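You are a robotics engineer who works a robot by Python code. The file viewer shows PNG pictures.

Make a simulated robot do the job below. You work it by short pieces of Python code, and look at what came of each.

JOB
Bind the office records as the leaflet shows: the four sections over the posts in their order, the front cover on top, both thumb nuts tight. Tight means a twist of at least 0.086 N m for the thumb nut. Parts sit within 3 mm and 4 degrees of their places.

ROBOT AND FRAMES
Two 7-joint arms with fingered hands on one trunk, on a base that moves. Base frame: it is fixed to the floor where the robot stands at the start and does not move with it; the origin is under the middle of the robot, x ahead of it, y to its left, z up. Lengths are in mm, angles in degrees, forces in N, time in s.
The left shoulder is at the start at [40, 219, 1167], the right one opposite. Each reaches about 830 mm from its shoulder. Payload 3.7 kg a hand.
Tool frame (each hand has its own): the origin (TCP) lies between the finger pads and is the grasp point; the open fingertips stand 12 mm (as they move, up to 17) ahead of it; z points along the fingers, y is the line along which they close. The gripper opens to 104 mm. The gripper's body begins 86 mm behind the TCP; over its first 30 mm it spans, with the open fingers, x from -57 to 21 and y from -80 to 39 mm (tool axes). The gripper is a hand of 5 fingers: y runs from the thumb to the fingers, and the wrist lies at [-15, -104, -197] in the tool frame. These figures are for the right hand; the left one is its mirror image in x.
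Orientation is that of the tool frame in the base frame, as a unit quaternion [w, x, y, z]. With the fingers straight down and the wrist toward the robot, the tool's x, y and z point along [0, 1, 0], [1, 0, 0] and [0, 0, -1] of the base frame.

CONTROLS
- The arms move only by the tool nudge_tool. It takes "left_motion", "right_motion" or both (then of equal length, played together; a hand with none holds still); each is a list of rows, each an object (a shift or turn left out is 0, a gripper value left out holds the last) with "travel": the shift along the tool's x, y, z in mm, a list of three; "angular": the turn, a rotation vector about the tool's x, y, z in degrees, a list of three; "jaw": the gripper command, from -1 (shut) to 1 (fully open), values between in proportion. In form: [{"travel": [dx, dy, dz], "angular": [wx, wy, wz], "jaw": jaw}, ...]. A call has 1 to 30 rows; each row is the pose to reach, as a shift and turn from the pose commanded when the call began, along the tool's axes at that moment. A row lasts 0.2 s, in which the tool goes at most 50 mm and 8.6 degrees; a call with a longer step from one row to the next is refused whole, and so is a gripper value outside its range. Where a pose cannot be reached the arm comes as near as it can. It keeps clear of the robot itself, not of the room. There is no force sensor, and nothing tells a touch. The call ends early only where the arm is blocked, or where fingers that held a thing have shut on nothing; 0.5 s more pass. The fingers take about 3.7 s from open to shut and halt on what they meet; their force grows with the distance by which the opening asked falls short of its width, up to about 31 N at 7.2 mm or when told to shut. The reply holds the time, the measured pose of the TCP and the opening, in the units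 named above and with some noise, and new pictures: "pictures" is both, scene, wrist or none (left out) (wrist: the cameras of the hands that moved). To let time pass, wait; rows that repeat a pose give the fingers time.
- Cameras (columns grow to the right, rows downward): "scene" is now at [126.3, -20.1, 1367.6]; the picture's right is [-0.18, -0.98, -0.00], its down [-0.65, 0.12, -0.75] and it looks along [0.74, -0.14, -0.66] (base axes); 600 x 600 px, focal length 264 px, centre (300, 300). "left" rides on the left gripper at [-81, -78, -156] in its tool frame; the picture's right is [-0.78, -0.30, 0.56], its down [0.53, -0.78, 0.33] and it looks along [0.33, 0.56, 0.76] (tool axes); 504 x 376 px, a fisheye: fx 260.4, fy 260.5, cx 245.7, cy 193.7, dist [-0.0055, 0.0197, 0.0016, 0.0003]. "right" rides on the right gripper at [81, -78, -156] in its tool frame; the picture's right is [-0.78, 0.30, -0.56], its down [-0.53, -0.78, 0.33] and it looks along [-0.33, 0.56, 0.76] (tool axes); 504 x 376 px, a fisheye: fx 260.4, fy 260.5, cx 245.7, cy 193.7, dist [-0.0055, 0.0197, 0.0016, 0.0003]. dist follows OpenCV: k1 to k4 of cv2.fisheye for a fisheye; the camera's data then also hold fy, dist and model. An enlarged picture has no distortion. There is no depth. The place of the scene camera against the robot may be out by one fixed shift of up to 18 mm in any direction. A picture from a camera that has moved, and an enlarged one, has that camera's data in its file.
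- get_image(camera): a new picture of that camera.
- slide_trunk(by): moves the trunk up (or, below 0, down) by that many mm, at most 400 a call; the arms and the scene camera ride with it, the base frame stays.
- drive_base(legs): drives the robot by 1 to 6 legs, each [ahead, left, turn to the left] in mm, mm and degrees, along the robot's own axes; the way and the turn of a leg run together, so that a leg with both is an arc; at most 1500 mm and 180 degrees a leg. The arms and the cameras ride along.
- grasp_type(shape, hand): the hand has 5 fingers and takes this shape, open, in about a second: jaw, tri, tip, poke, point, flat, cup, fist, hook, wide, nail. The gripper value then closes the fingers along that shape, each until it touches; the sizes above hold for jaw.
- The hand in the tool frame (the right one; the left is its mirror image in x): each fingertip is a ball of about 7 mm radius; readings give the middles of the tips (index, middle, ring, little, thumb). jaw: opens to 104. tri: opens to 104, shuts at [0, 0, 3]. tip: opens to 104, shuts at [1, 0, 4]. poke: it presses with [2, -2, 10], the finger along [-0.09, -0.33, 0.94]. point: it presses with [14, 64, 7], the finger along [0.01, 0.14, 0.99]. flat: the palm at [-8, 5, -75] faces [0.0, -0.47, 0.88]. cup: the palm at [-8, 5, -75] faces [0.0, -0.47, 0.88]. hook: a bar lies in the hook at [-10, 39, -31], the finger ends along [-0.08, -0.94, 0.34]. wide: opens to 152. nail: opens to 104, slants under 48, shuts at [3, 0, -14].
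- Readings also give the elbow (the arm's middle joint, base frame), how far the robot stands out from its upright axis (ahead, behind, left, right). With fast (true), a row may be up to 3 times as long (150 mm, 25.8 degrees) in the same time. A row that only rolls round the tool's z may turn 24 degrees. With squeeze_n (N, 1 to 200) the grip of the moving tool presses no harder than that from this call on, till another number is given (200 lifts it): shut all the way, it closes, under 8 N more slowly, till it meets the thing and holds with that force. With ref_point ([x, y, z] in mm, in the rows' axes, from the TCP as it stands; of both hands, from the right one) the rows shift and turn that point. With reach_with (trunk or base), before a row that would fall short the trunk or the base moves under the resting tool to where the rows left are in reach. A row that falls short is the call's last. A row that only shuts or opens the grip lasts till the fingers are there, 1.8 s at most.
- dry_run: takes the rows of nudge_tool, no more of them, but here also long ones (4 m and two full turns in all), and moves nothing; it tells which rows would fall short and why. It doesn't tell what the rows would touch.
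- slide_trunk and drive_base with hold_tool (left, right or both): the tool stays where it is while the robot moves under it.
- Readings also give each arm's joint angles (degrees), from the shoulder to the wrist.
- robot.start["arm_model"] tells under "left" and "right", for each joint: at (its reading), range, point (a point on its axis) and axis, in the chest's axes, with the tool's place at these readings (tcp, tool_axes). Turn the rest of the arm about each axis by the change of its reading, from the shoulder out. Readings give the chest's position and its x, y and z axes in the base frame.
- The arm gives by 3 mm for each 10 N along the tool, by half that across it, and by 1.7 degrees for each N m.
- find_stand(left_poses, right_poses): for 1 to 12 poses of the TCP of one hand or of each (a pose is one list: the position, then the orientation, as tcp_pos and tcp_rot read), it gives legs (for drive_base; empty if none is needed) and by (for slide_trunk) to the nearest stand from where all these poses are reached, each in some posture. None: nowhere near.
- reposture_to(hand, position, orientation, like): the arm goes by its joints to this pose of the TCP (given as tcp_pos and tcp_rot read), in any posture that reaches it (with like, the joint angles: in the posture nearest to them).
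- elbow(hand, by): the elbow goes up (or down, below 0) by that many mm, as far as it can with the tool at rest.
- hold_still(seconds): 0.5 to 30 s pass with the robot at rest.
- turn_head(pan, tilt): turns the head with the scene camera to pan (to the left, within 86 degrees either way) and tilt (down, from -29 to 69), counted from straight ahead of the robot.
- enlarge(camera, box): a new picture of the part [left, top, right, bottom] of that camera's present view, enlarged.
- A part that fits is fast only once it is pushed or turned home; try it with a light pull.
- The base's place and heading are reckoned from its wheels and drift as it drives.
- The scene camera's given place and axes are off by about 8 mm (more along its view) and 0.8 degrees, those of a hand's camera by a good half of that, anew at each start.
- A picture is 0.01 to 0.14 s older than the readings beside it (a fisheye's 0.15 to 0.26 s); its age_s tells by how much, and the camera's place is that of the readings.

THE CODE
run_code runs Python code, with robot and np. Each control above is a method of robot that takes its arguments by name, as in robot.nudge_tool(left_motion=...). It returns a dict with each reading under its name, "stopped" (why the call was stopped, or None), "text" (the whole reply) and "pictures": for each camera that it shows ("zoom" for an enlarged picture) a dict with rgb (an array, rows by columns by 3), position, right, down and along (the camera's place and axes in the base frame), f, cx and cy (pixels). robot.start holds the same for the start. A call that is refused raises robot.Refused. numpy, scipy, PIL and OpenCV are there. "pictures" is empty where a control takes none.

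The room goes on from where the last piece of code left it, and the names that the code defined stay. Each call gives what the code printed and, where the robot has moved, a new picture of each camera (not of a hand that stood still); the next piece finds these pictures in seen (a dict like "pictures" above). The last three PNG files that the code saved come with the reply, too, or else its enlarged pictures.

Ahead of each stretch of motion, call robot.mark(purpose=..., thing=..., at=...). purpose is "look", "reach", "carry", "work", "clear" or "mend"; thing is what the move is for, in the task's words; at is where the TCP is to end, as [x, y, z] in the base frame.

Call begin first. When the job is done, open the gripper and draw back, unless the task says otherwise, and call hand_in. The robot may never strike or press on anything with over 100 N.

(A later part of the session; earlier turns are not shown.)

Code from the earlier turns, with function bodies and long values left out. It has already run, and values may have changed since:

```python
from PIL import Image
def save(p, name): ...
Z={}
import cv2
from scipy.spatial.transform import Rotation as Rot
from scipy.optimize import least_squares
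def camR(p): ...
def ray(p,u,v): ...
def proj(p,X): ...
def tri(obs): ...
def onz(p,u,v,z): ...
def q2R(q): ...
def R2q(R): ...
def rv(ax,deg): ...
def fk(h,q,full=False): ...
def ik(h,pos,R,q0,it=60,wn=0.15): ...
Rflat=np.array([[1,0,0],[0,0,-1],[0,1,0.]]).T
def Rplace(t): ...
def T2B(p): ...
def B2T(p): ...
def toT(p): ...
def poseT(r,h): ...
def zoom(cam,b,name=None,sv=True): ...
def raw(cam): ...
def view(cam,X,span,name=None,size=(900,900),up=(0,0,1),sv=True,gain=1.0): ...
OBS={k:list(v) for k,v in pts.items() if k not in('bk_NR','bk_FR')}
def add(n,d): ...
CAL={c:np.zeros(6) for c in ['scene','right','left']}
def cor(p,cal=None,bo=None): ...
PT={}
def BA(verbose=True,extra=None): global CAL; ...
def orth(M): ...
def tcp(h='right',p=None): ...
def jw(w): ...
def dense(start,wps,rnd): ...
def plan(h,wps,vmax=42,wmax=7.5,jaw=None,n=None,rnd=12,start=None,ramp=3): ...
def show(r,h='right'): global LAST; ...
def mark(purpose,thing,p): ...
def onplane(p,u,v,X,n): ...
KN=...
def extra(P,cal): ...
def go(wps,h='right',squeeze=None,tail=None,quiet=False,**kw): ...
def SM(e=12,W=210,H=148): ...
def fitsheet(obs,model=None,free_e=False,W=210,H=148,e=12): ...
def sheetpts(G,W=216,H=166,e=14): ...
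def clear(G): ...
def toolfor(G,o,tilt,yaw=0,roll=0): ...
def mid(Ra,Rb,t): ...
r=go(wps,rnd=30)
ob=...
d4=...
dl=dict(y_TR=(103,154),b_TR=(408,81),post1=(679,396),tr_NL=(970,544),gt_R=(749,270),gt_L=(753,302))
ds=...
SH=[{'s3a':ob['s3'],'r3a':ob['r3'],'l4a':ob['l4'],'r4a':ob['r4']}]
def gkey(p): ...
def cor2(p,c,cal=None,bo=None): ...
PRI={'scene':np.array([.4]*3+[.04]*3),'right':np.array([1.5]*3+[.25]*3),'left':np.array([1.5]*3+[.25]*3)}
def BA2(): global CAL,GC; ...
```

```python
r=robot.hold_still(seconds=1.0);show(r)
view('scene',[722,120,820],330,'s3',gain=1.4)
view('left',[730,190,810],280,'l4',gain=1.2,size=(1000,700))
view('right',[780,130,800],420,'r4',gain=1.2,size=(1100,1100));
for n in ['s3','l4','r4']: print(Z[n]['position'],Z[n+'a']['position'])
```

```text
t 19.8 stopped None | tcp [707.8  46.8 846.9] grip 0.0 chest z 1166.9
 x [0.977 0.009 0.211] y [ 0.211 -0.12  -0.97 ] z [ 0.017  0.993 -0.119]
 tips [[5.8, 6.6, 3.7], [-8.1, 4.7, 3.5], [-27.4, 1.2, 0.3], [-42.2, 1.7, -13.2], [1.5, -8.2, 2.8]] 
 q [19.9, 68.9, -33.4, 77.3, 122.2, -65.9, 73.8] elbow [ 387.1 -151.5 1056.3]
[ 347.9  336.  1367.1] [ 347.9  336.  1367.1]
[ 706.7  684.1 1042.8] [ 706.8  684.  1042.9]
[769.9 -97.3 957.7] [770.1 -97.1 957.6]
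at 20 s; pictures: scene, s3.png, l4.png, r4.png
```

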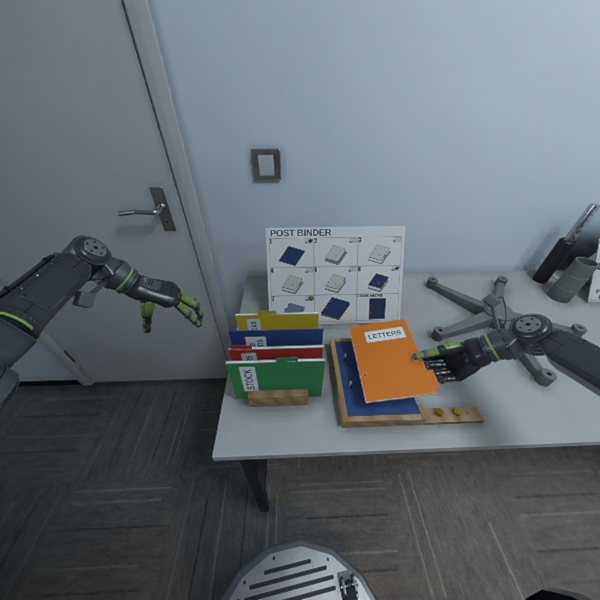

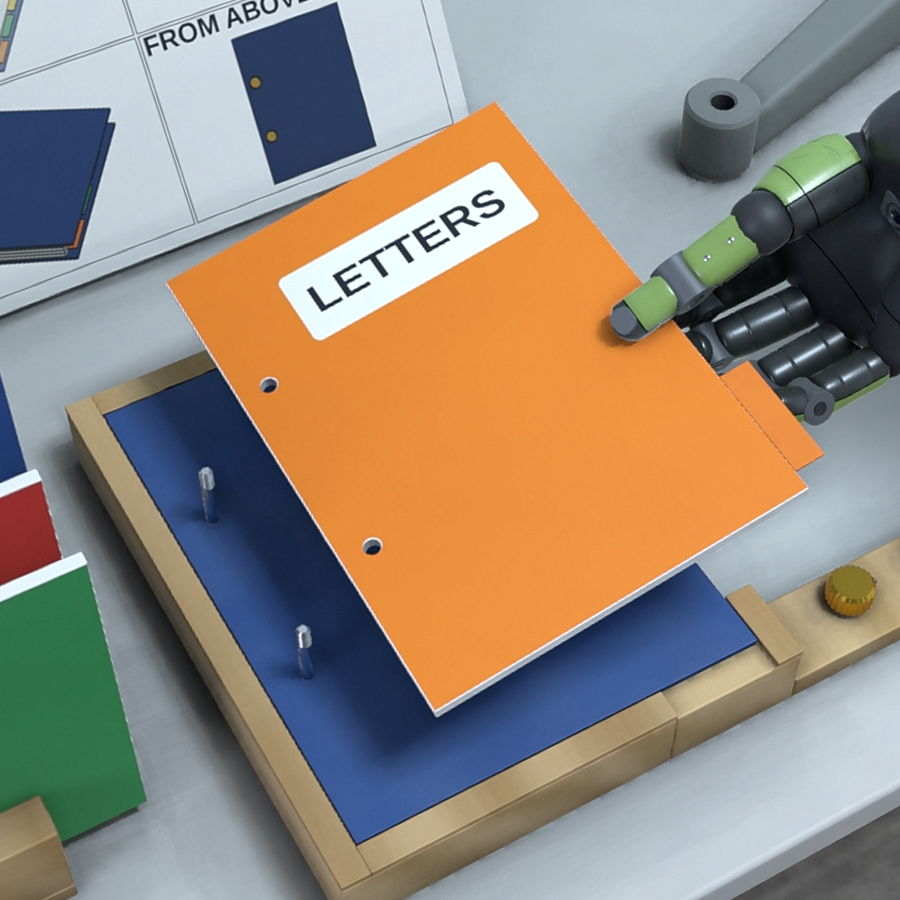

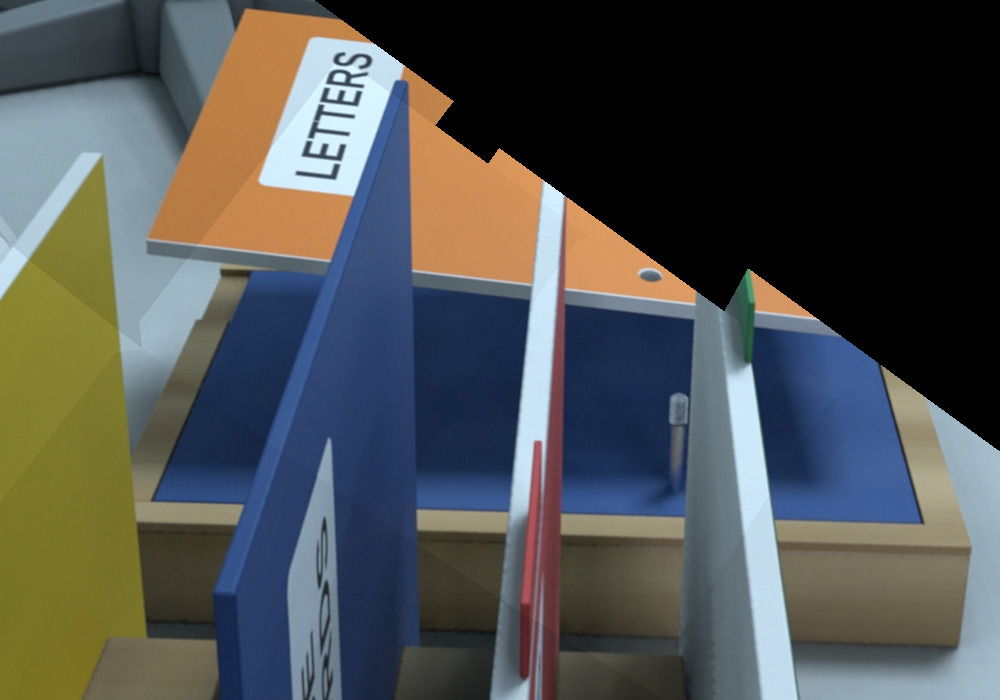

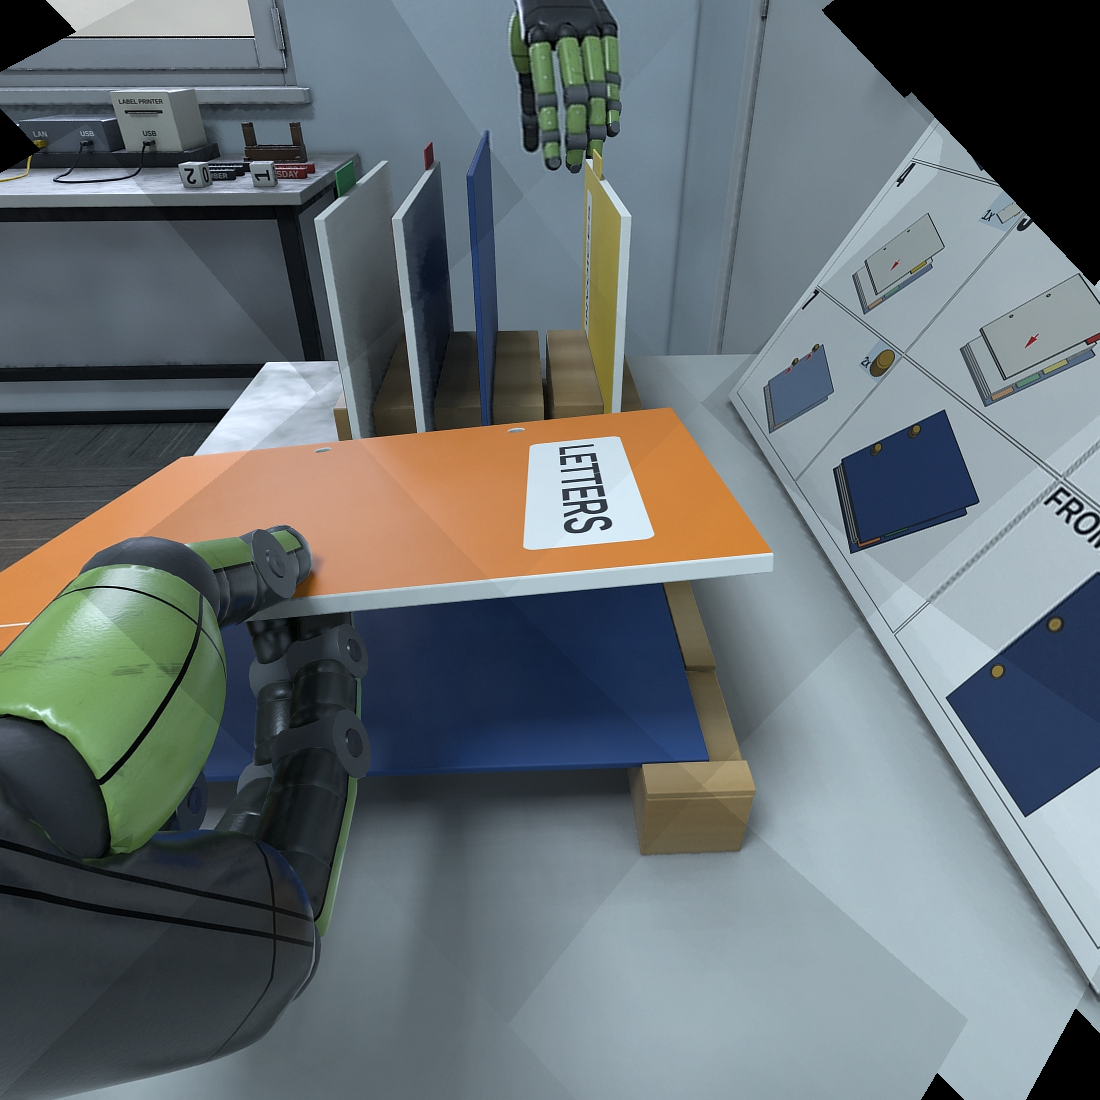

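```python
SH=[{'r3a':ob['r3'],'r4a':ob['r4']},{'s3a':ob['s3']}]
import io,contextlib
with contextlib.redirect_stdout(io.StringIO()) as f_: BA2()
print(f_.getvalue()[:300]);print({k:PT[k] for k in ['post1','post2','tr_NL','tr_FL','tr_FR','g_TL','g_TR','y_TL','y_TR','r_TL','r_TR','b_TL','b_TR']})
print('t=18.63');fitsheet({'r4a':ob['r4']})
print('t=18.78');fitsheet({'s3a':ob['s3']})
print('t=19.63');fitsheet({'r4':dict(TL=(773,553),BL=(670,408),BR=(180,458),h1=(323,450),h2=(516.5,430))})
print('t=19.78');G=fitsheet({'s3':dict(TL=(495,102),TR=(807,487),BL=(167,282),BR=(436,711),h2=(268.5,384.5),h1=(372.5,546))})
```

```text
{'scene': array([ 0.38,  8.54, -1.38,  0.02, -0.03, -0.39]), 'right': array([ 2.27,  0.76, -5.58, -0.02, -0.04, -0.05]), 'left': array([-3.99,  2.6 , -8.98, -0.25,  0.04, -0.09])}
left [ 282.3  234.9 1147.7] [-0.7   0.22 -0.19  0.    0.02 -0.14]
left [ 564.5  458.8 1146.5] [-0.46 -0.43 -0.23 -0.1  -
{'post1': array([681. , 198.4, 802.5]), 'post2': array([761. , 198.2, 802.5]), 'tr_NL': array([601.3, 226.6, 773.2]), 'tr_FL': array([840.9, 226. , 773.1]), 'tr_FR': array([840.3,  36.3, 773.2]), 'g_TL': array([677. , 476.1, 896.5]), 'g_TR': array([676.5, 267. , 896.3]), 'y_TL': array([820.9, 476.1, 896.3]), 'y_TR': array([820.2, 266.7, 896.6]), 'r_TL': array([712.4, 476. , 896.4]), 'r_TR': array([712.4, 267. , 896.6]), 'b_TL': array([749.9, 479. , 914.4]), 'b_TR': array([749.4, 263.8, 914.3])}
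t=18.63
in tool [ 15.2   8.6 125.1] rot [-3.8 -0.2  9.4] e 12.0 res [ 0.2 -0.   0.  -0.2  0.5 -0.3 -0.5  0.2 -0.3  0.3]
holes [686.7 170.7 824.8] [766.6 169.6 828.8] tilt 10.7 roll 2.9
t=18.78
in tool [ 20.1   7.5 121.9] rot [-2.8  0.4  8.5] e 12.0 res [ 0.7 -0.2 -0.3 -0.  -1.2 -0.1 -0.1 -0.5  0.8  0.7  0.2  0.1]
holes [691.2 167.9 826.6] [771.  166.3 831.9] tilt 9.5 roll 3.8
t=19.63
in tool [ 16.1   6.5 124.4] rot [-3.8  0.3  6.8] e 12.0 res [ 0.3 -0.   0.1 -0.4  0.8 -0.5 -0.6  0.3 -0.8  0.6]
holes [687.3 170.3 825.2] [766.9 169.2 832.9] tilt 10.5 roll 5.5
t=19.78
in tool [ 15.8  11.  121.8] rot [-4.5 -1.   8.7] e 12.0 res [-0.1 -0.3  0.2  0.3 -0.8  0.  -0.7 -0.7  1.   0.6  0.4  0.1]
holes [687.8 166.5 822.6] [767.6 166.6 827.4] tilt 11.4 roll 3.4
at 20 s; pictures: none, as the robot has not moved
```

```python
from scipy.ndimage import map_coordinates
def chroma(im,col):
    im=im.astype(float);R_,G_,B_=im[...,0],im[...,1],im[...,2]
    return {'o':R_-B_,'g':G_-(R_+B_)/2-np.abs(R_-G_).clip(0,0)-np.maximum(R_-B_,0)/2,'y':np.minimum(R_,G_)-B_,'r':R_-G_,'b':B_-R_}[col]
def edgefit(views,col,o,Rs,W=210,H=148,e=12,rngs=(14,5,3),draw=None):
    M={k:np.array(v,float) for k,v in SM(e,W,H).items()}
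    E=[('BL','BR'),('BR','TR'),('TR','TL'),('TL','BL')];ctr=np.array([0,0,e-H/2])
    for rng in rngs:
        D=[]
        for v in views:
            ch=cv2.GaussianBlur(chroma(v['rgb'],col),(0,0),0.7);h_,w_=ch.shape
            for a,b in E:
                t=np.linspace(.03,.97,40);S=M[a]+np.outer(t,M[b]-M[a]);X=o+S@Rs.T
                u=proj(v,X);d=proj(v,X+Rs@(M[b]-M[a])*1e-3)-u;n=np.c_[d[:,1],-d[:,0]];n/=np.linalg.norm(n,axis=1)[:,None]
                n*=np.sign(((u-proj(v,o+Rs@ctr))*n).sum(1))[:,None]
                s=np.arange(-rng-1,rng+1.01,.25)
                for Si,ui,ni in zip(S,u,n):
                    q=ui+np.outer(s,ni)-.5
                    if q.min()<1 or q[:,0].max()>w_-2 or q[:,1].max()>h_-2: continue
                    pr=map_coordinates(ch,[q[:,1],q[:,0]],order=1);g=pr[:-8]-pr[8:];k=g.argmax()
                    if g[k]<8 or k in(0,len(g)-1): continue
                    D.append((v,Si,ui+ni*s[k+4],ni))
        byv=[(v,np.array([d[1] for d in D if d[0] is v]),np.array([d[2] for d in D if d[0] is v]),np.array([d[3] for d in D if d[0] is v])) for v in views]
        def f(x):
            R_=Rs@Rot.from_rotvec(np.radians(x[3:])).as_matrix()
            return np.concatenate([((proj(v,o+x[:3]+S@R_.T)-U)*N).sum(1) for v,S,U,N in byv if len(S)])
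        s_=least_squares(f,np.zeros(6),loss='cauchy',f_scale=max(.4,rng/6));x=s_.x
        o=o+x[:3];Rs=Rs@Rot.from_rotvec(np.radians(x[3:])).as_matrix()
    q=(len(s_.fun),int((np.abs(s_.fun)<.7).sum()))
    if draw:
        ims=[]
        for v in views:
            im=v['rgb'].copy()
            for a,b in E:
                for u in proj(v,o+(M[a]+np.outer(np.linspace(0,1,15),M[b]-M[a]))@Rs.T): cv2.circle(im,tuple(int(c) for c in u),1,(255,0,255),-1)
            for k in('h1','h2'): cv2.circle(im,tuple(int(c) for c in proj(v,o+Rs@M[k])[0]),1,(0,255,0),-1)
            ims.append(im)
        hh=max(i.shape[0] for i in ims);Image.fromarray(np.hstack([np.pad(i,((0,hh-i.shape[0]),(0,0),(0,0))) for i in ims])).save(draw)
    return o,Rs,q
def rep(o,Rs,q='',tag=''):
    p,R=tcp();G=(R.T@(o-p),R.T@Rs)
    print(tag,'holes',o-40*Rs[:,0],o+40*Rs[:,0],'tilt %.1f'%np.degrees(np.arcsin(-Rs[2,2])),'| in tool',G[0],np.degrees(Rot.from_matrix(G[1]).as_rotvec()),q)
    return G
def grab(G):
    p,R=tcp();o=p+R@G[0];Rs=R@G[1];c=o+Rs@[0,0,-62]
    p0=raw('scene');u=proj(cor(p0),c)[0]
    vs=cor(zoom('scene',[u[0]-55,u[1]-55,u[0]+55,u[1]+55]))
    vr=[cor(zoom('right',b)) for b in ([85,105,235,255],[165,195,345,375])]
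    return vs,vr,o,Rs
vs,vr,o,Rs=grab(G)
rep(*edgefit([vs],'o',o,Rs,draw='e1.png'),'scene')
rep(*edgefit(vr,'o',o,Rs,rngs=(25,10,4,3),draw='e2.png'),'right');
```

```text
scene holes [687.8 166.6 822.6] [767.7 166.6 827.4] tilt 11.5 | in tool [ 15.9  11.  121.9] [-4.6 -0.9  8.7] (157, 149)
right holes [687.5 170.2 825.5] [767.1 168.8 833.4] tilt 10.6 | in tool [ 16.4   6.3 124.2] [-3.8  0.5  6.7] (167, 164)
at 20 s; pictures: e1.png, e2.png
```

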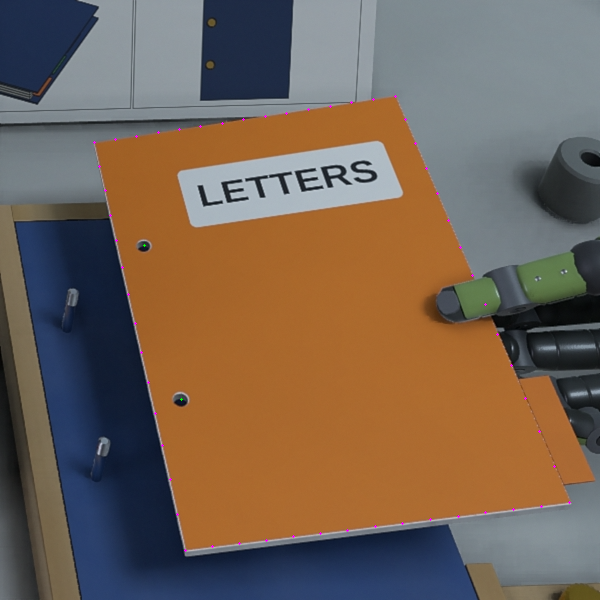

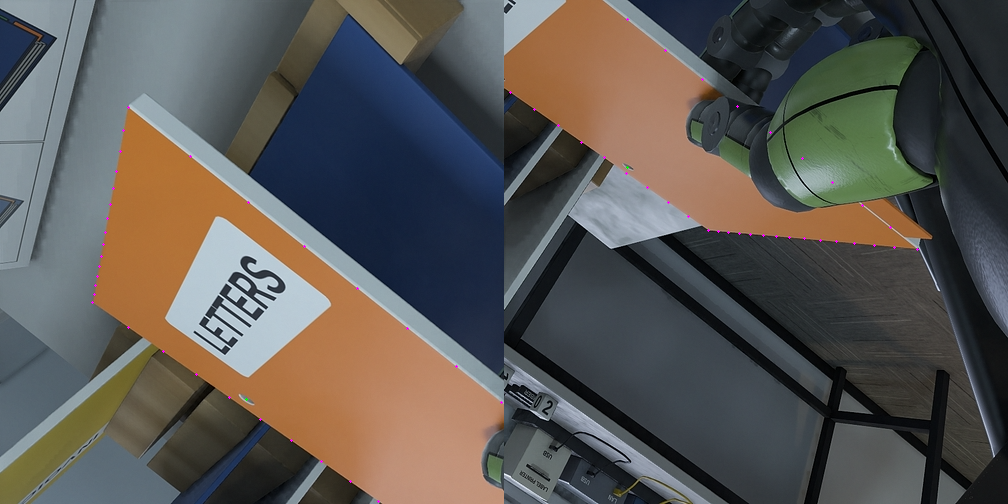

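```python
G=(np.array([16.5,8,123.3]),Rot.from_rotvec(np.radians([-3.8,0,8.4])).as_matrix())
PC=np.array([721,198.3,802.5])
tg=toolfor(G,PC+[0,0,18],8)
mark('carry','orange section',tg[0])
r=go([tg],vmax=12,wmax=2,ramp=2,squeeze=15,tail=[-1]*3)
def meas(G,col,**kw):
    vs,vr,o,Rs=grab(G)
    a=edgefit(vr,col,o,Rs,rngs=(30,12,4,3),draw='e2.png',**kw);Gr=rep(*a,'right')
    b=edgefit([vs],col,a[0],a[1],draw='e1.png',**kw);Gs=rep(*b,'scene')
    return Gr,Gs
Gr,Gs=meas(G,'o')
```

```text
7 rows
t 21.4 stopped None | tcp [704.4  72.  835.5] grip 0.0 chest z 1165.5
 x [0.989 0.016 0.145] y [ 0.146 -0.077 -0.986] z [-0.005  0.997 -0.078]
 tips [[6.4, 5.2, 3.1], [-9.8, 3.8, 3.1], [-27.4, 1.2, 0.3], [-42.2, 1.7, -13.2], [-1.2, -10.2, 2.8]] 
 q [21.7, 65.3, -35.1, 76.7, 121.1, -67.9, 77.1] elbow [ 391.9 -144.8 1040.4]
["right joints allow a turn about the tool's z of: [60.0, -130.0]"]
right holes [679.7 191.7 802.1] [759.6 191.1 805.7] tilt 17.4 | in tool [ 12.5  24.2 121.5] [-13.    0.3   5.9] (180, 175)
scene holes [683.  188.8 801.2] [762.9 188.5 804.7] tilt 17.5 | in tool [ 15.5  25.8 118.8] [-13.    0.    5.9] (157, 153)
at 21 s; pictures: scene, right, e2.png, e1.png
```

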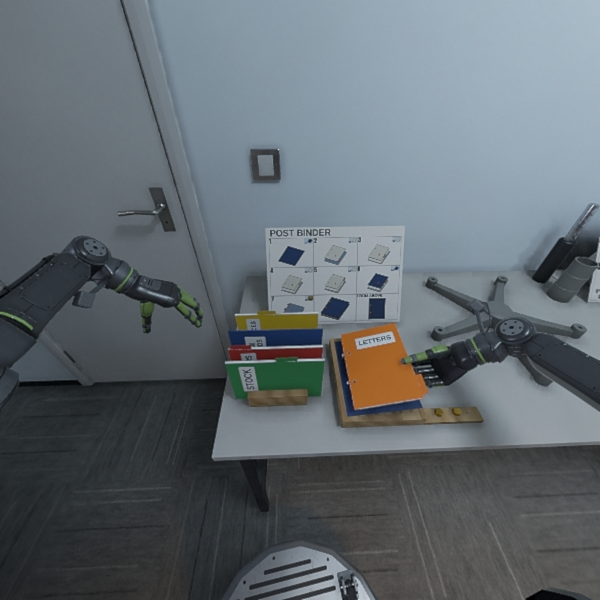

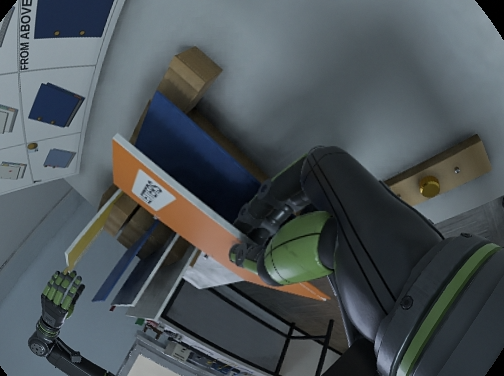

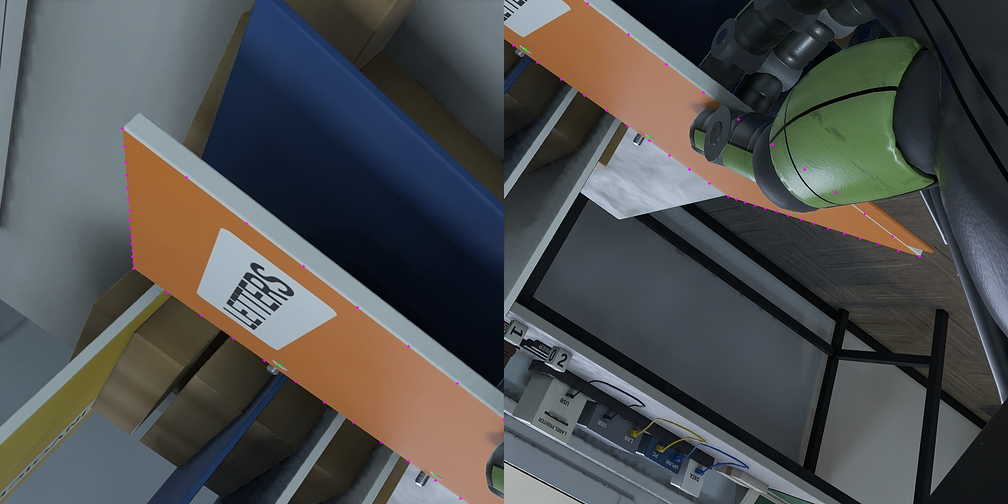

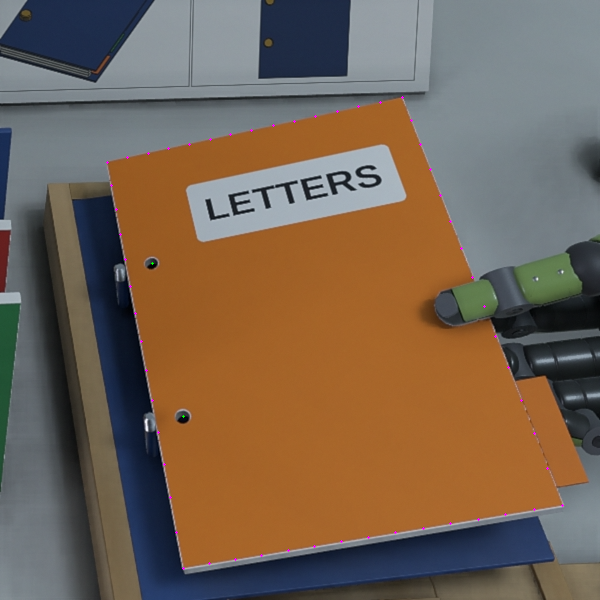

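```python
def ov(name,keys=None,extra=()):
    v=Z[name];im=v['rgb'].copy()
    for X in [PT[k] for k in (keys or PT)]+list(extra):
        u=proj(cor(v),X)[0]
        if abs(u).max()<3000: cv2.circle(im,(int(u[0]),int(u[1])),2,(255,0,255),-1)
    Image.fromarray(im).save(name+'.png')
view('scene',[722,150,800],330,'s3',gain=1.4);ov('s3')
view('left',[730,190,810],280,'l4',gain=1.2,size=(1000,700));ov('l4')
view('right',[740,200,840],260,'r4',gain=1.2,size=(1100,800));ov('r4')
print(r['text'])
```

```text
time: 21.4
left_tcp_pos: [1000.0, 166.8, 889.2]
left_tcp_rot: [-0.003, 0.987, -0.16, -0.001]
left_grip_width: 103.6
left_shape: jaw
left_fingertips: [[-5.7, 58.8, 3.0], [10.6, 59.3, 4.2], [28.8, 60.7, 0.2], [42.8, 56.8, -18.7], [-0.1, -59.4, 1.9]]
left_joint angles: [75.5, 23.2, -65.2, 33.3, 103.3, -83.5, -82.8]
left_elbow: [778.9, 384.3, 1102.4]
right_tcp_pos: [654.5, -275.6, 836.2]
right_tcp_rot: [-0.645, 0.723, -0.127, 0.214]
right_grip_width: 0.0
right_shape: jaw
right_fingertips: [[6.4, 5.2, 3.1], [-9.8, 3.8, 3.1], [-27.4, 1.2, 0.3], [-42.2, 1.7, -13.2], [-1.2, -10.2, 2.8]]
right_joint angles: [21.7, 65.3, -35.1, 76.7, 121.1, -67.9, 77.1]
right_elbow: [275.3, -314.2, 1040.4]
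right joints allow a turn about the tool's z of: [60.0, -130.0]
trunk travel left (down, up): [-404.0, 67.0]
robot x, y, heading: [354.5, 195.3, -20.7]
stands out: [678.0, 341.0, 394.0, 578.0]
chest position: [355.8, 190.3, 1165.5]
chest axes: [[0.9363, -0.3512, -0.0023], [0.3512, 0.9363, 0.0022], [0.0014, -0.0029, 1.0]]
head pan, tilt: [-10.6, 41.0]
at 21 s; pictures: s3.png, l4.png, r4.png
```

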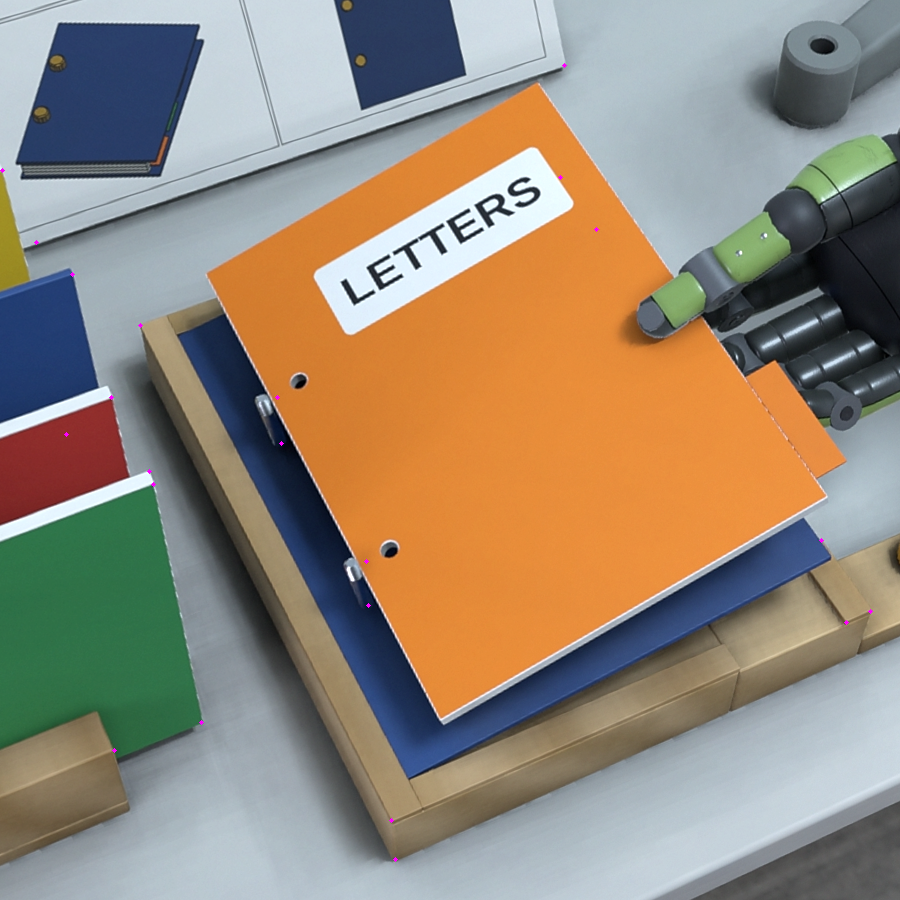

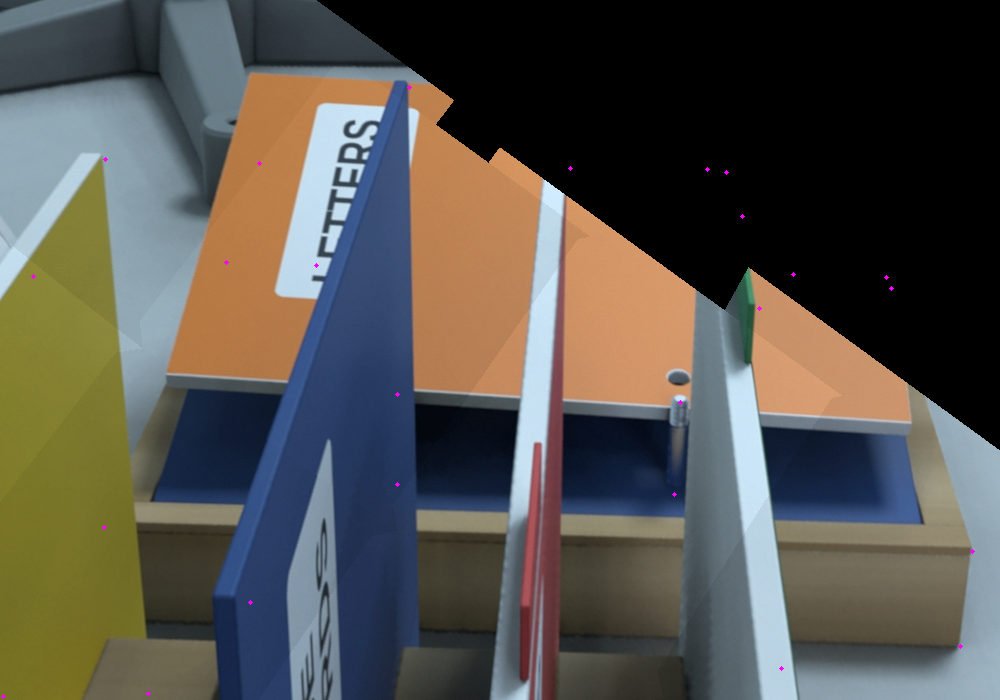

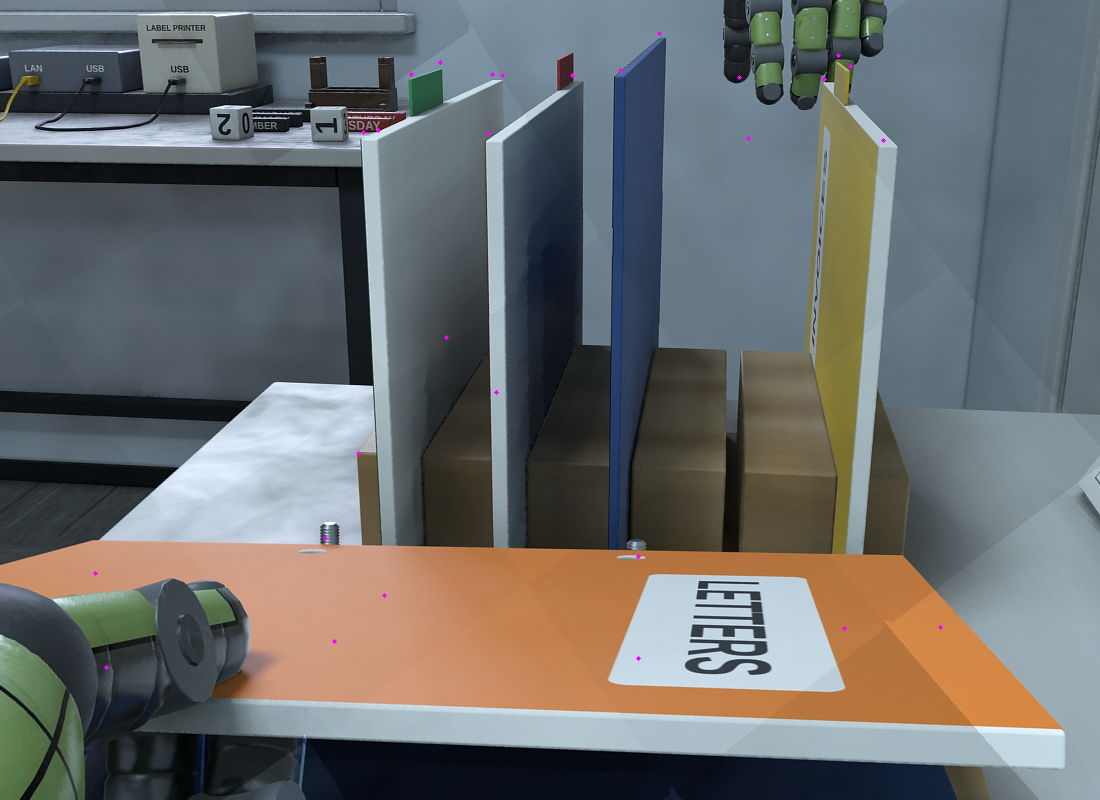

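```python
p,R=tcp()
mark('mend','back cover',p+[0,-14,0])
r=go([(p+[0,-14,0],R)],vmax=3,ramp=1)
Gr,Gs=meas(Gr,'o')
view('scene',[722,150,800],330,'s3',gain=1.4);ov('s3')
```

```text
5 rows
t 22.8 stopped None | tcp [703.9  62.4 835.1] grip 0.0 chest z 1166.9
 x [0.99  0.021 0.143] y [ 0.144 -0.073 -0.987] z [-0.01   0.997 -0.076]
 tips [[7.3, 6.6, 4.2], [-9.8, 3.8, 3.1], [-27.4, 1.2, 0.3], [-42.2, 1.7, -13.2], [-1.2, -10.2, 2.8]] 
 q [21.6, 65.4, -34.7, 74.6, 121.8, -69.4, 75.1] elbow [ 391.9 -144.8 1040.4]
["right joints allow a turn about the tool's z of: [60.0, -130.0]"]
right holes [678.4 181.1 797.6] [758.3 181.4 801.5] tilt 19.3 | in tool [ 11.7  28.4 121. ] [-15.   -0.1   5.5] (174, 168)
scene holes [680.2 177.5 794.7] [760.1 178.7 797.2] tilt 19.6 | in tool [ 12.9  32.4 118.2] [-15.3  -1.    6.3] (157, 153)
at 23 s; pictures: scene, right, e2.png, e1.png, s3.png
```

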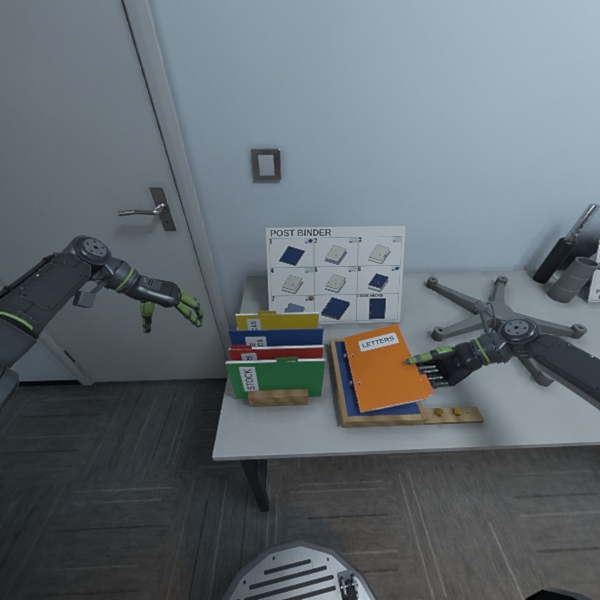

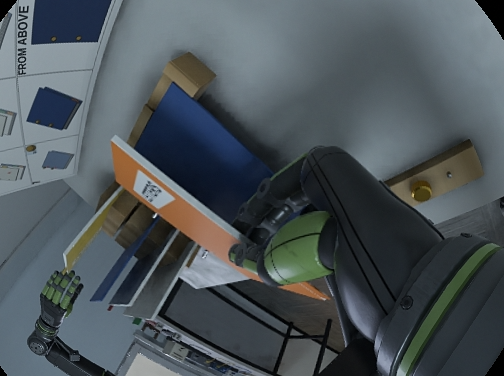

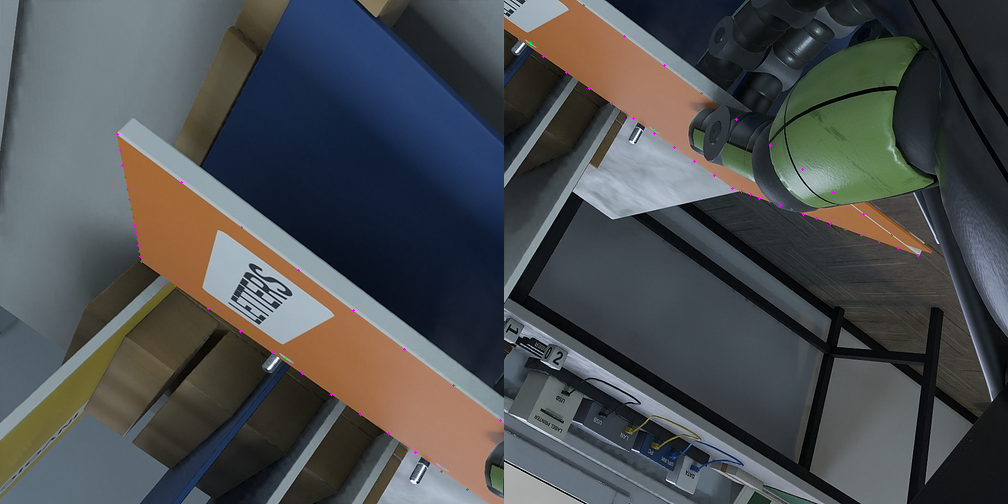

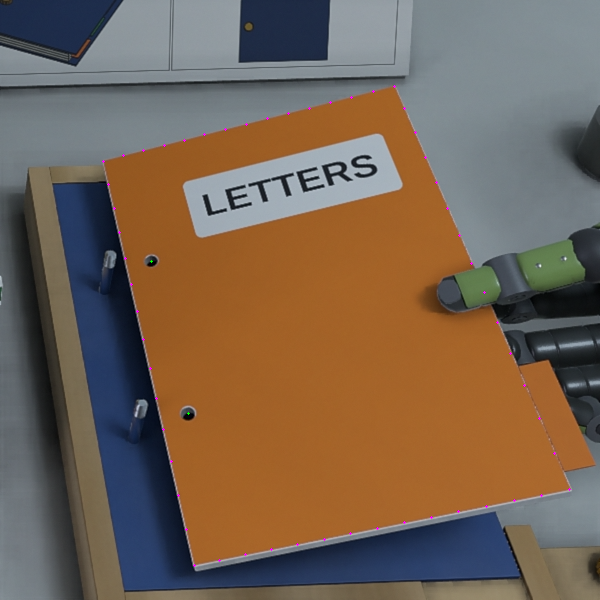

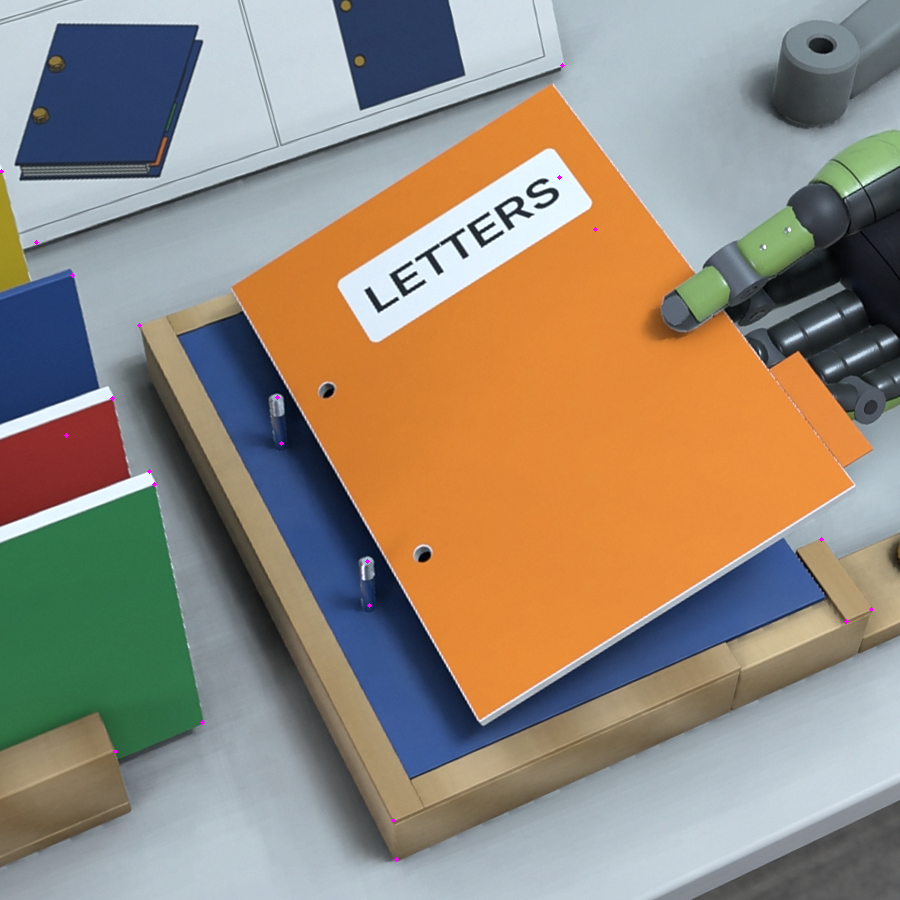

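```python
import inspect
def SM(e=11.5,W=209,H=147): return dict(TL=(W/2,0,e-H),TR=(-W/2,0,e-H),BL=(W/2,0,e),BR=(-W/2,0,e),h2=(40,0,0),h1=(-40,0,0))
c=BA2.__code__
def repl(code):
    cs=tuple(repl(k) if hasattr(k,'co_consts') else (209 if (type(k) is int and k==210) else k) for k in code.co_consts)
    return code.replace(co_consts=cs)
BA2.__code__=repl(c)
edgefit.__defaults__=(209,147,11.5,(14,5,3),None)
fitsheet.__defaults__=(None,False,209,147,11.5)
BA2();print()
Gr,Gs=meas(Gr,'o')
view('right',[740,200,840],260,'r4',gain=1.2,size=(1100,800));ov('r4')
```

```text
{'scene': array([ 0.14,  8.75,  0.26,  0.03, -0.02, -0.4 ]), 'right': array([ 1.8 ,  0.7 , -4.86, -0.01, -0.03, -0.06]), 'left': array([-3.8 ,  2.16, -8.26, -0.25,  0.04, -0.1 ])}
left [ 282.3  234.9 1147.7] [-0.57  0.23 -0.2   0.01  0.04 -0.13]
left [ 564.5  458.8 1146.5] [-0.17 -0.37 -0.22 -0.1  -0.03 -0.08]
left [ 706.7  686.  1041. ] [ 0.16  0.06 -0.82  0.03 -0.06  0.01]
left [ 706.8  684.  1042.9] [-0.24  0.59 -0.01 -0.06  0.07  0.15]
right [ 398.3  -10.5 1245.6] [ 0.98 -0.6  -1.65 -0.07  0.08  0.01]
right [ 587.2  188.7 1246.9] [-0.77  0.4   0.66 -0.01  0.03  0.11]
right [ 713.7  455.6 1101.1] [ 0.26  0.88  0.26 -0.01 -0.03 -0.03]
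right [770.1 -97.1 957.6] [-0.02 -0.48 -0.4   0.08 -0.1  -0.12]
scene [ 120.6   42.6 1367.6] [ 0.04 -0.02  0.01  0.02  0.01 -0.01]
scene [ 346.7  337.  1367.6] [ 0.02  0.06  0.03  0.   -0.   -0.01]
scene [ 347.9  336.  1367.1] [-0.07  0.03 -0.03 -0.01 -0.   -0.01]
scene [ 348.7  338.8 1367.2] [ 0.01 -0.06 -0.   -0.01 -0.    0.02]
sheets [727.95 168.92 827.31 -10.69  -3.1   -1.22 730.14 168.38 830.82  -9.65  -3.63  -1.51]
{'rack': 0.7, 'r_rack': 1.09, 'l_rack': 1.04, 's1': 0.94, 'r1': 0.85, 'l1': 0.89, 'l2': 0.73, 's2': 1.01, 'r4a': 0.95, 's3a': 0.48, 'r2': 1.46, 'l4a': 0.58, 'tray': 0.66, 'r_tray': 1.08, 'shr3a': 0.72, 'shr4a': 0.58, 'shs3a': 0.73}
g_TL [677.2 475.8 896.6]; g_TR [676.8 267.2 896.3]; g_BR [676.7 267.6 750.1]; r_TR [712.6 267.3 896.7]; r_TL [712.6 475.7 896.5]; b_TL [750.  478.7 914.4]; b_TR [749.5 264.  914.3]; o_TL [784.8 475.7 896.4]; o_TR [784.3 267.  896.4]; y_TL [820.8 475.8 896.3]; y_TR [820.2 267.  896.6]; y_BR [821.3 268.2 748.3]; post1 [681.3 198.8 802.7]; post2 [761.2 198.5 802.8]; post1b [682.  198.7 773. ]; post2b [761.7 198.8 774. ]; tr_NL [601.8 226.9 773.5]; tr_NLb [601.9 226.4 742.3]; tr_FL [840.9 226.3 773.4]; tr_FR [840.3  37.  773.5]; g_BL [677.4 476.  749.4]; g_TLb [681.9 475.8 896.2]; g_TRb [681.3 266.8 897. ]; st_F [807.1  37.6 773.5]; st_N1 [634.5  37.4 773.5]; st_N2 [601.1  38.  773.5]; st_N3 [600.9  48.6 773.6]; leaf_BR [928.4 -13.5 744.4]; gt_L [677.2 370.3 908.7]; gt_R [677.5 324.3 908. ]; yt_L [820.7 419.9 909.3]; yt_R [820.7 374.2 908.6]; rk_L [661.2 440.9 785.8]; rk_R [660.2 301.5 784.8]; 
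right holes [678.8 180.7 797.8] [758.7 181.1 801.7] tilt 19.3 | in tool [ 12.2  28.3 120.7] [-15.   -0.2   5.5] (174, 168)
scene holes [678.9 179.  797.4] [758.8 180.1 799.6] tilt 19.6 | in tool [ 12.1  29.6 119.5] [-15.3  -0.9   6.5] (157, 154)
at 23 s; pictures: e2.png, e1.png, r4.png
```

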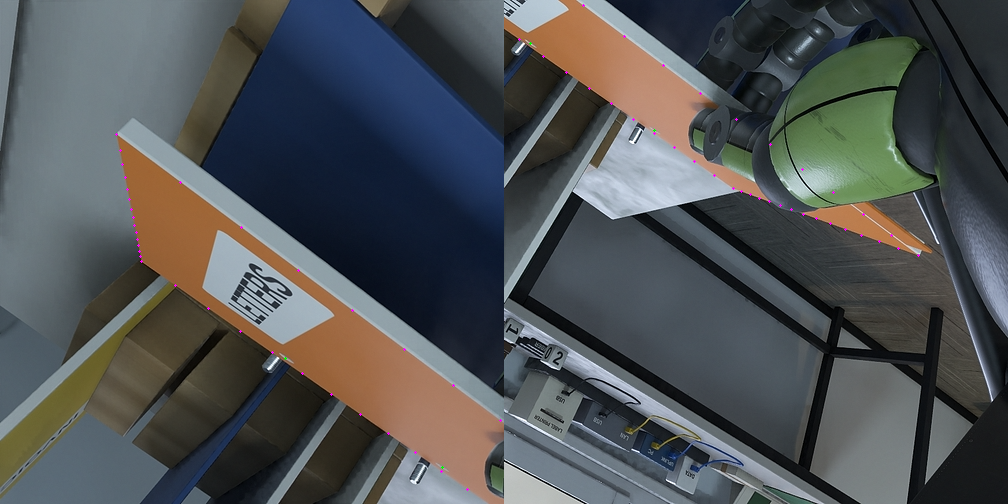

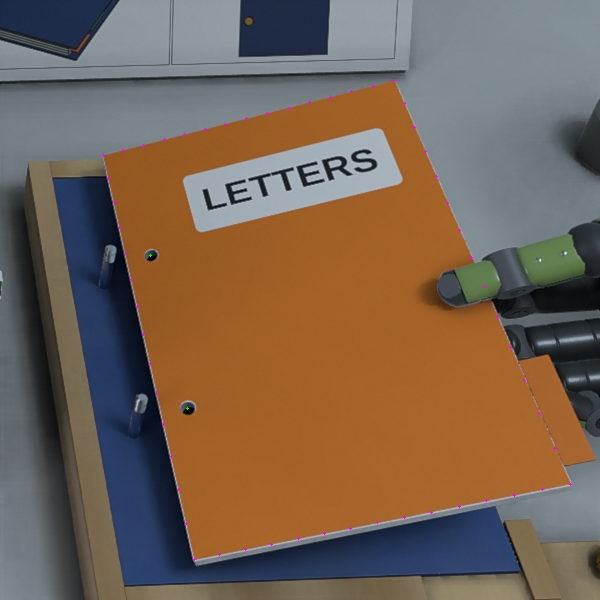

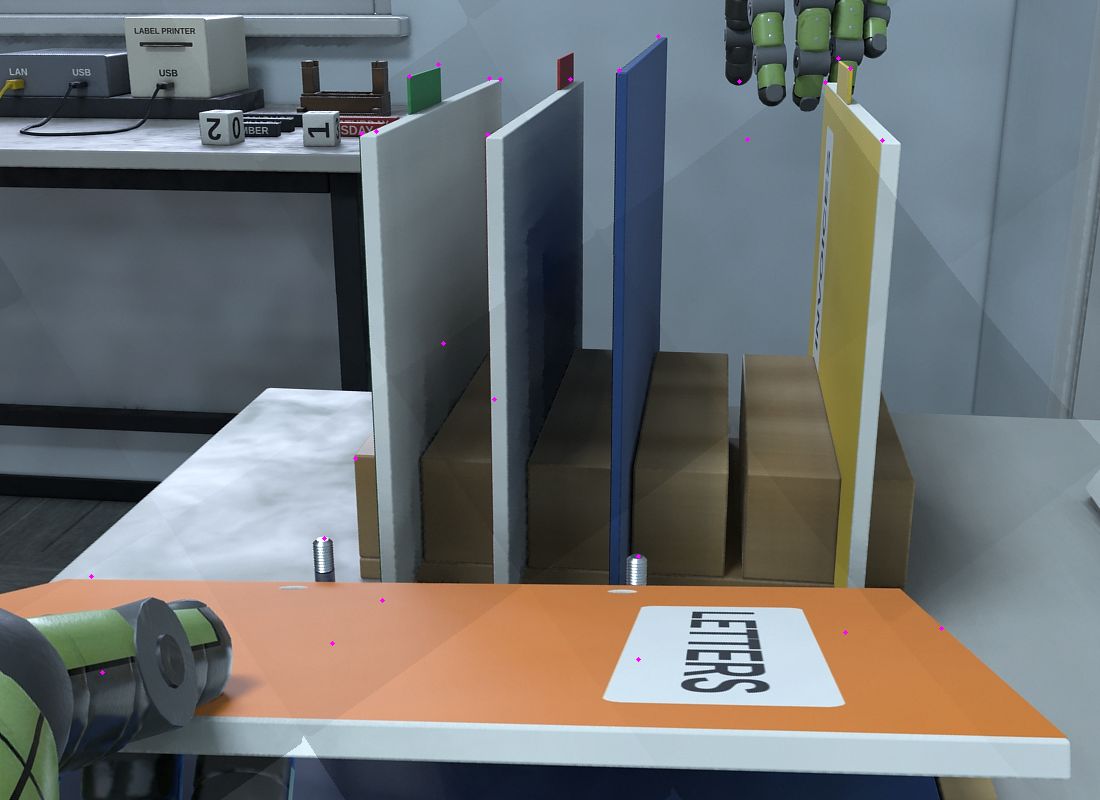

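```python
def avg(*Gs): return (np.mean([g[0] for g in Gs],0),Rot.from_matrix([g[1] for g in Gs]).mean().as_matrix())
G=avg(Gr,Gs);PC=np.array([721.1,198.7,802.8])
tg=toolfor(G,[721,181,818],10)
mark('carry','orange section',tg[0])
r=go([tg],vmax=10,wmax=2.5,ramp=2)
Gr,Gs=meas(G,'o')
```

```text
5 rows
t 24.2 stopped None | tcp [707.2  59.1 834.6] grip 0.0 chest z 1166.9
 x [ 0.994 -0.009  0.108] y [ 0.108  0.093 -0.99 ] z [-0.001  0.996  0.094]
 tips [[7.3, 6.6, 4.2], [-9.8, 3.8, 3.1], [-27.4, 1.2, 0.3], [-42.2, 1.7, -13.2], [0.1, -10.1, 2.5]] 
 q [21.9, 60.2, -32.7, 64.3, 128.3, -77.0, 69.3] elbow [ 403.8 -127.  1017.2]
["right joints allow a turn about the tool's z of: [40.0, -120.0]"]
right holes [681.1 182.1 818.5] [761.1 182.1 817.2] tilt 9.9 | in tool [ 10.9  29.5 120.8] [-15.3  -0.8   7.1] (180, 173)
scene holes [681.4 180.2 819.5] [761.3 180.5 817.9] tilt 10.1 | in tool [ 11.3  28.6 119.2] [-15.4  -1.1   7.4] (156, 147)
at 24 s; pictures: scene, right, e2.png, e1.png
```

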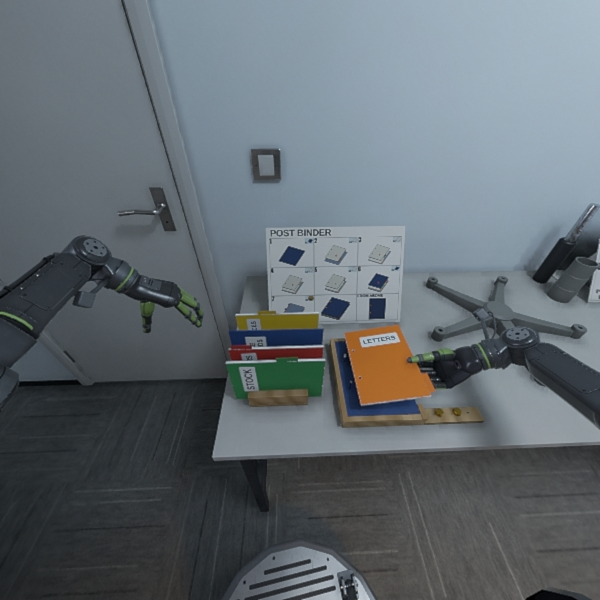

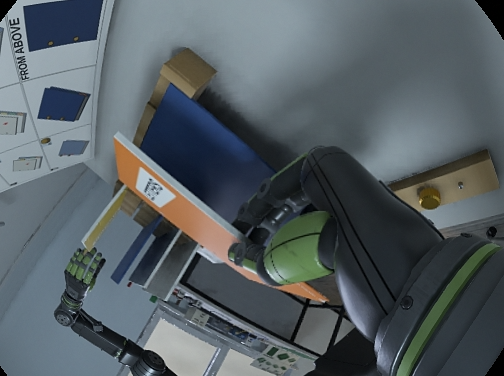

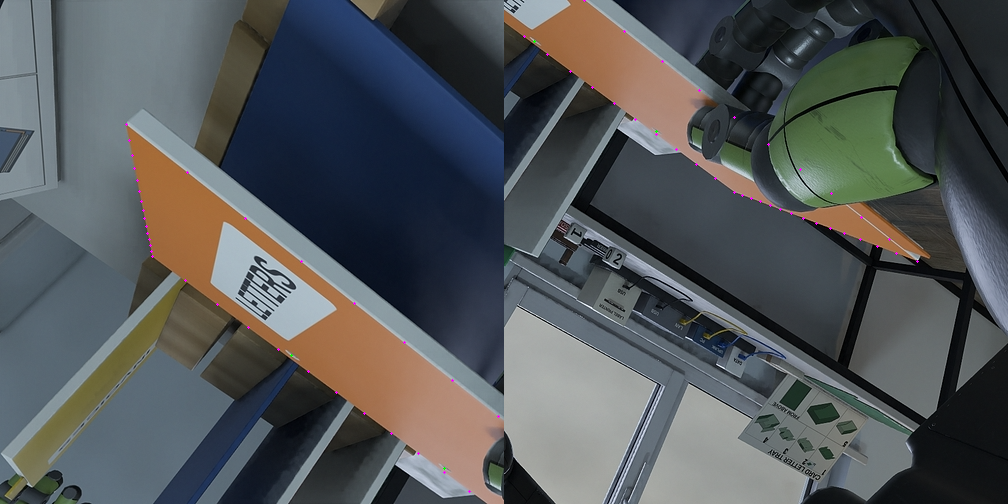

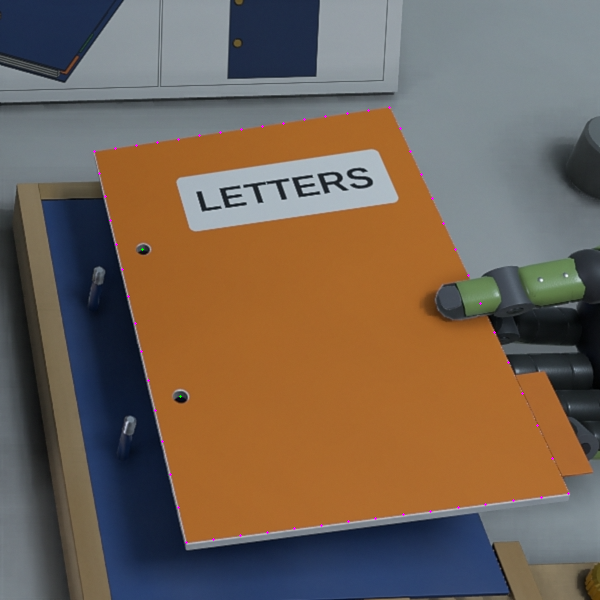

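```python
G=avg(Gr,Gs,Gs,Gs)
tg=toolfor(G,PC+[0,.7,8.5],9);t1=toolfor(G,PC+[0,-3,14],9)
mark('carry','orange section',tg[0])
r=go([t1,tg],vmax=8,wmax=2.5,ramp=2,rnd=2)
Gr,Gs=meas(G,'o')
view('left',[690,198,805],70,'l4',gain=1.2,size=(600,600));
view('scene',[721,198,805],110,'s3',gain=1.4,size=(600,600));
```

```text
4 rows
t 25.2 stopped None | tcp [705.8  76.3 825.9] grip 0.0 chest z 1166.9
 x [ 0.992 -0.011  0.125] y [ 0.125  0.11  -0.986] z [-0.003  0.994  0.111]
 tips [[7.3, 6.6, 4.2], [-9.8, 3.8, 3.1], [-27.4, 1.2, 0.3], [-42.2, 1.7, -13.2], [0.1, -10.1, 2.5]] 
 q [20.6, 58.4, -32.5, 65.8, 128.1, -74.4, 68.6] elbow [ 401.8 -123.9 1010. ]
["right joints allow a turn about the tool's z of: [50.0, -120.0]"]
right holes [679.5 199.6 811.4] [759.5 200.  811.1] tilt 8.9 | in tool [ 10.5  29.8 121.1] [-15.3  -1.    7.4] (181, 173)
scene holes [680.6 198.8 811.3] [760.6 199.2 810.7] tilt 9.2 | in tool [ 11.5  30.1 120.3] [-15.5  -1.1   7.6] (157, 151)
at 25 s; pictures: scene, right, e1.png, l4.png, s3.png
```

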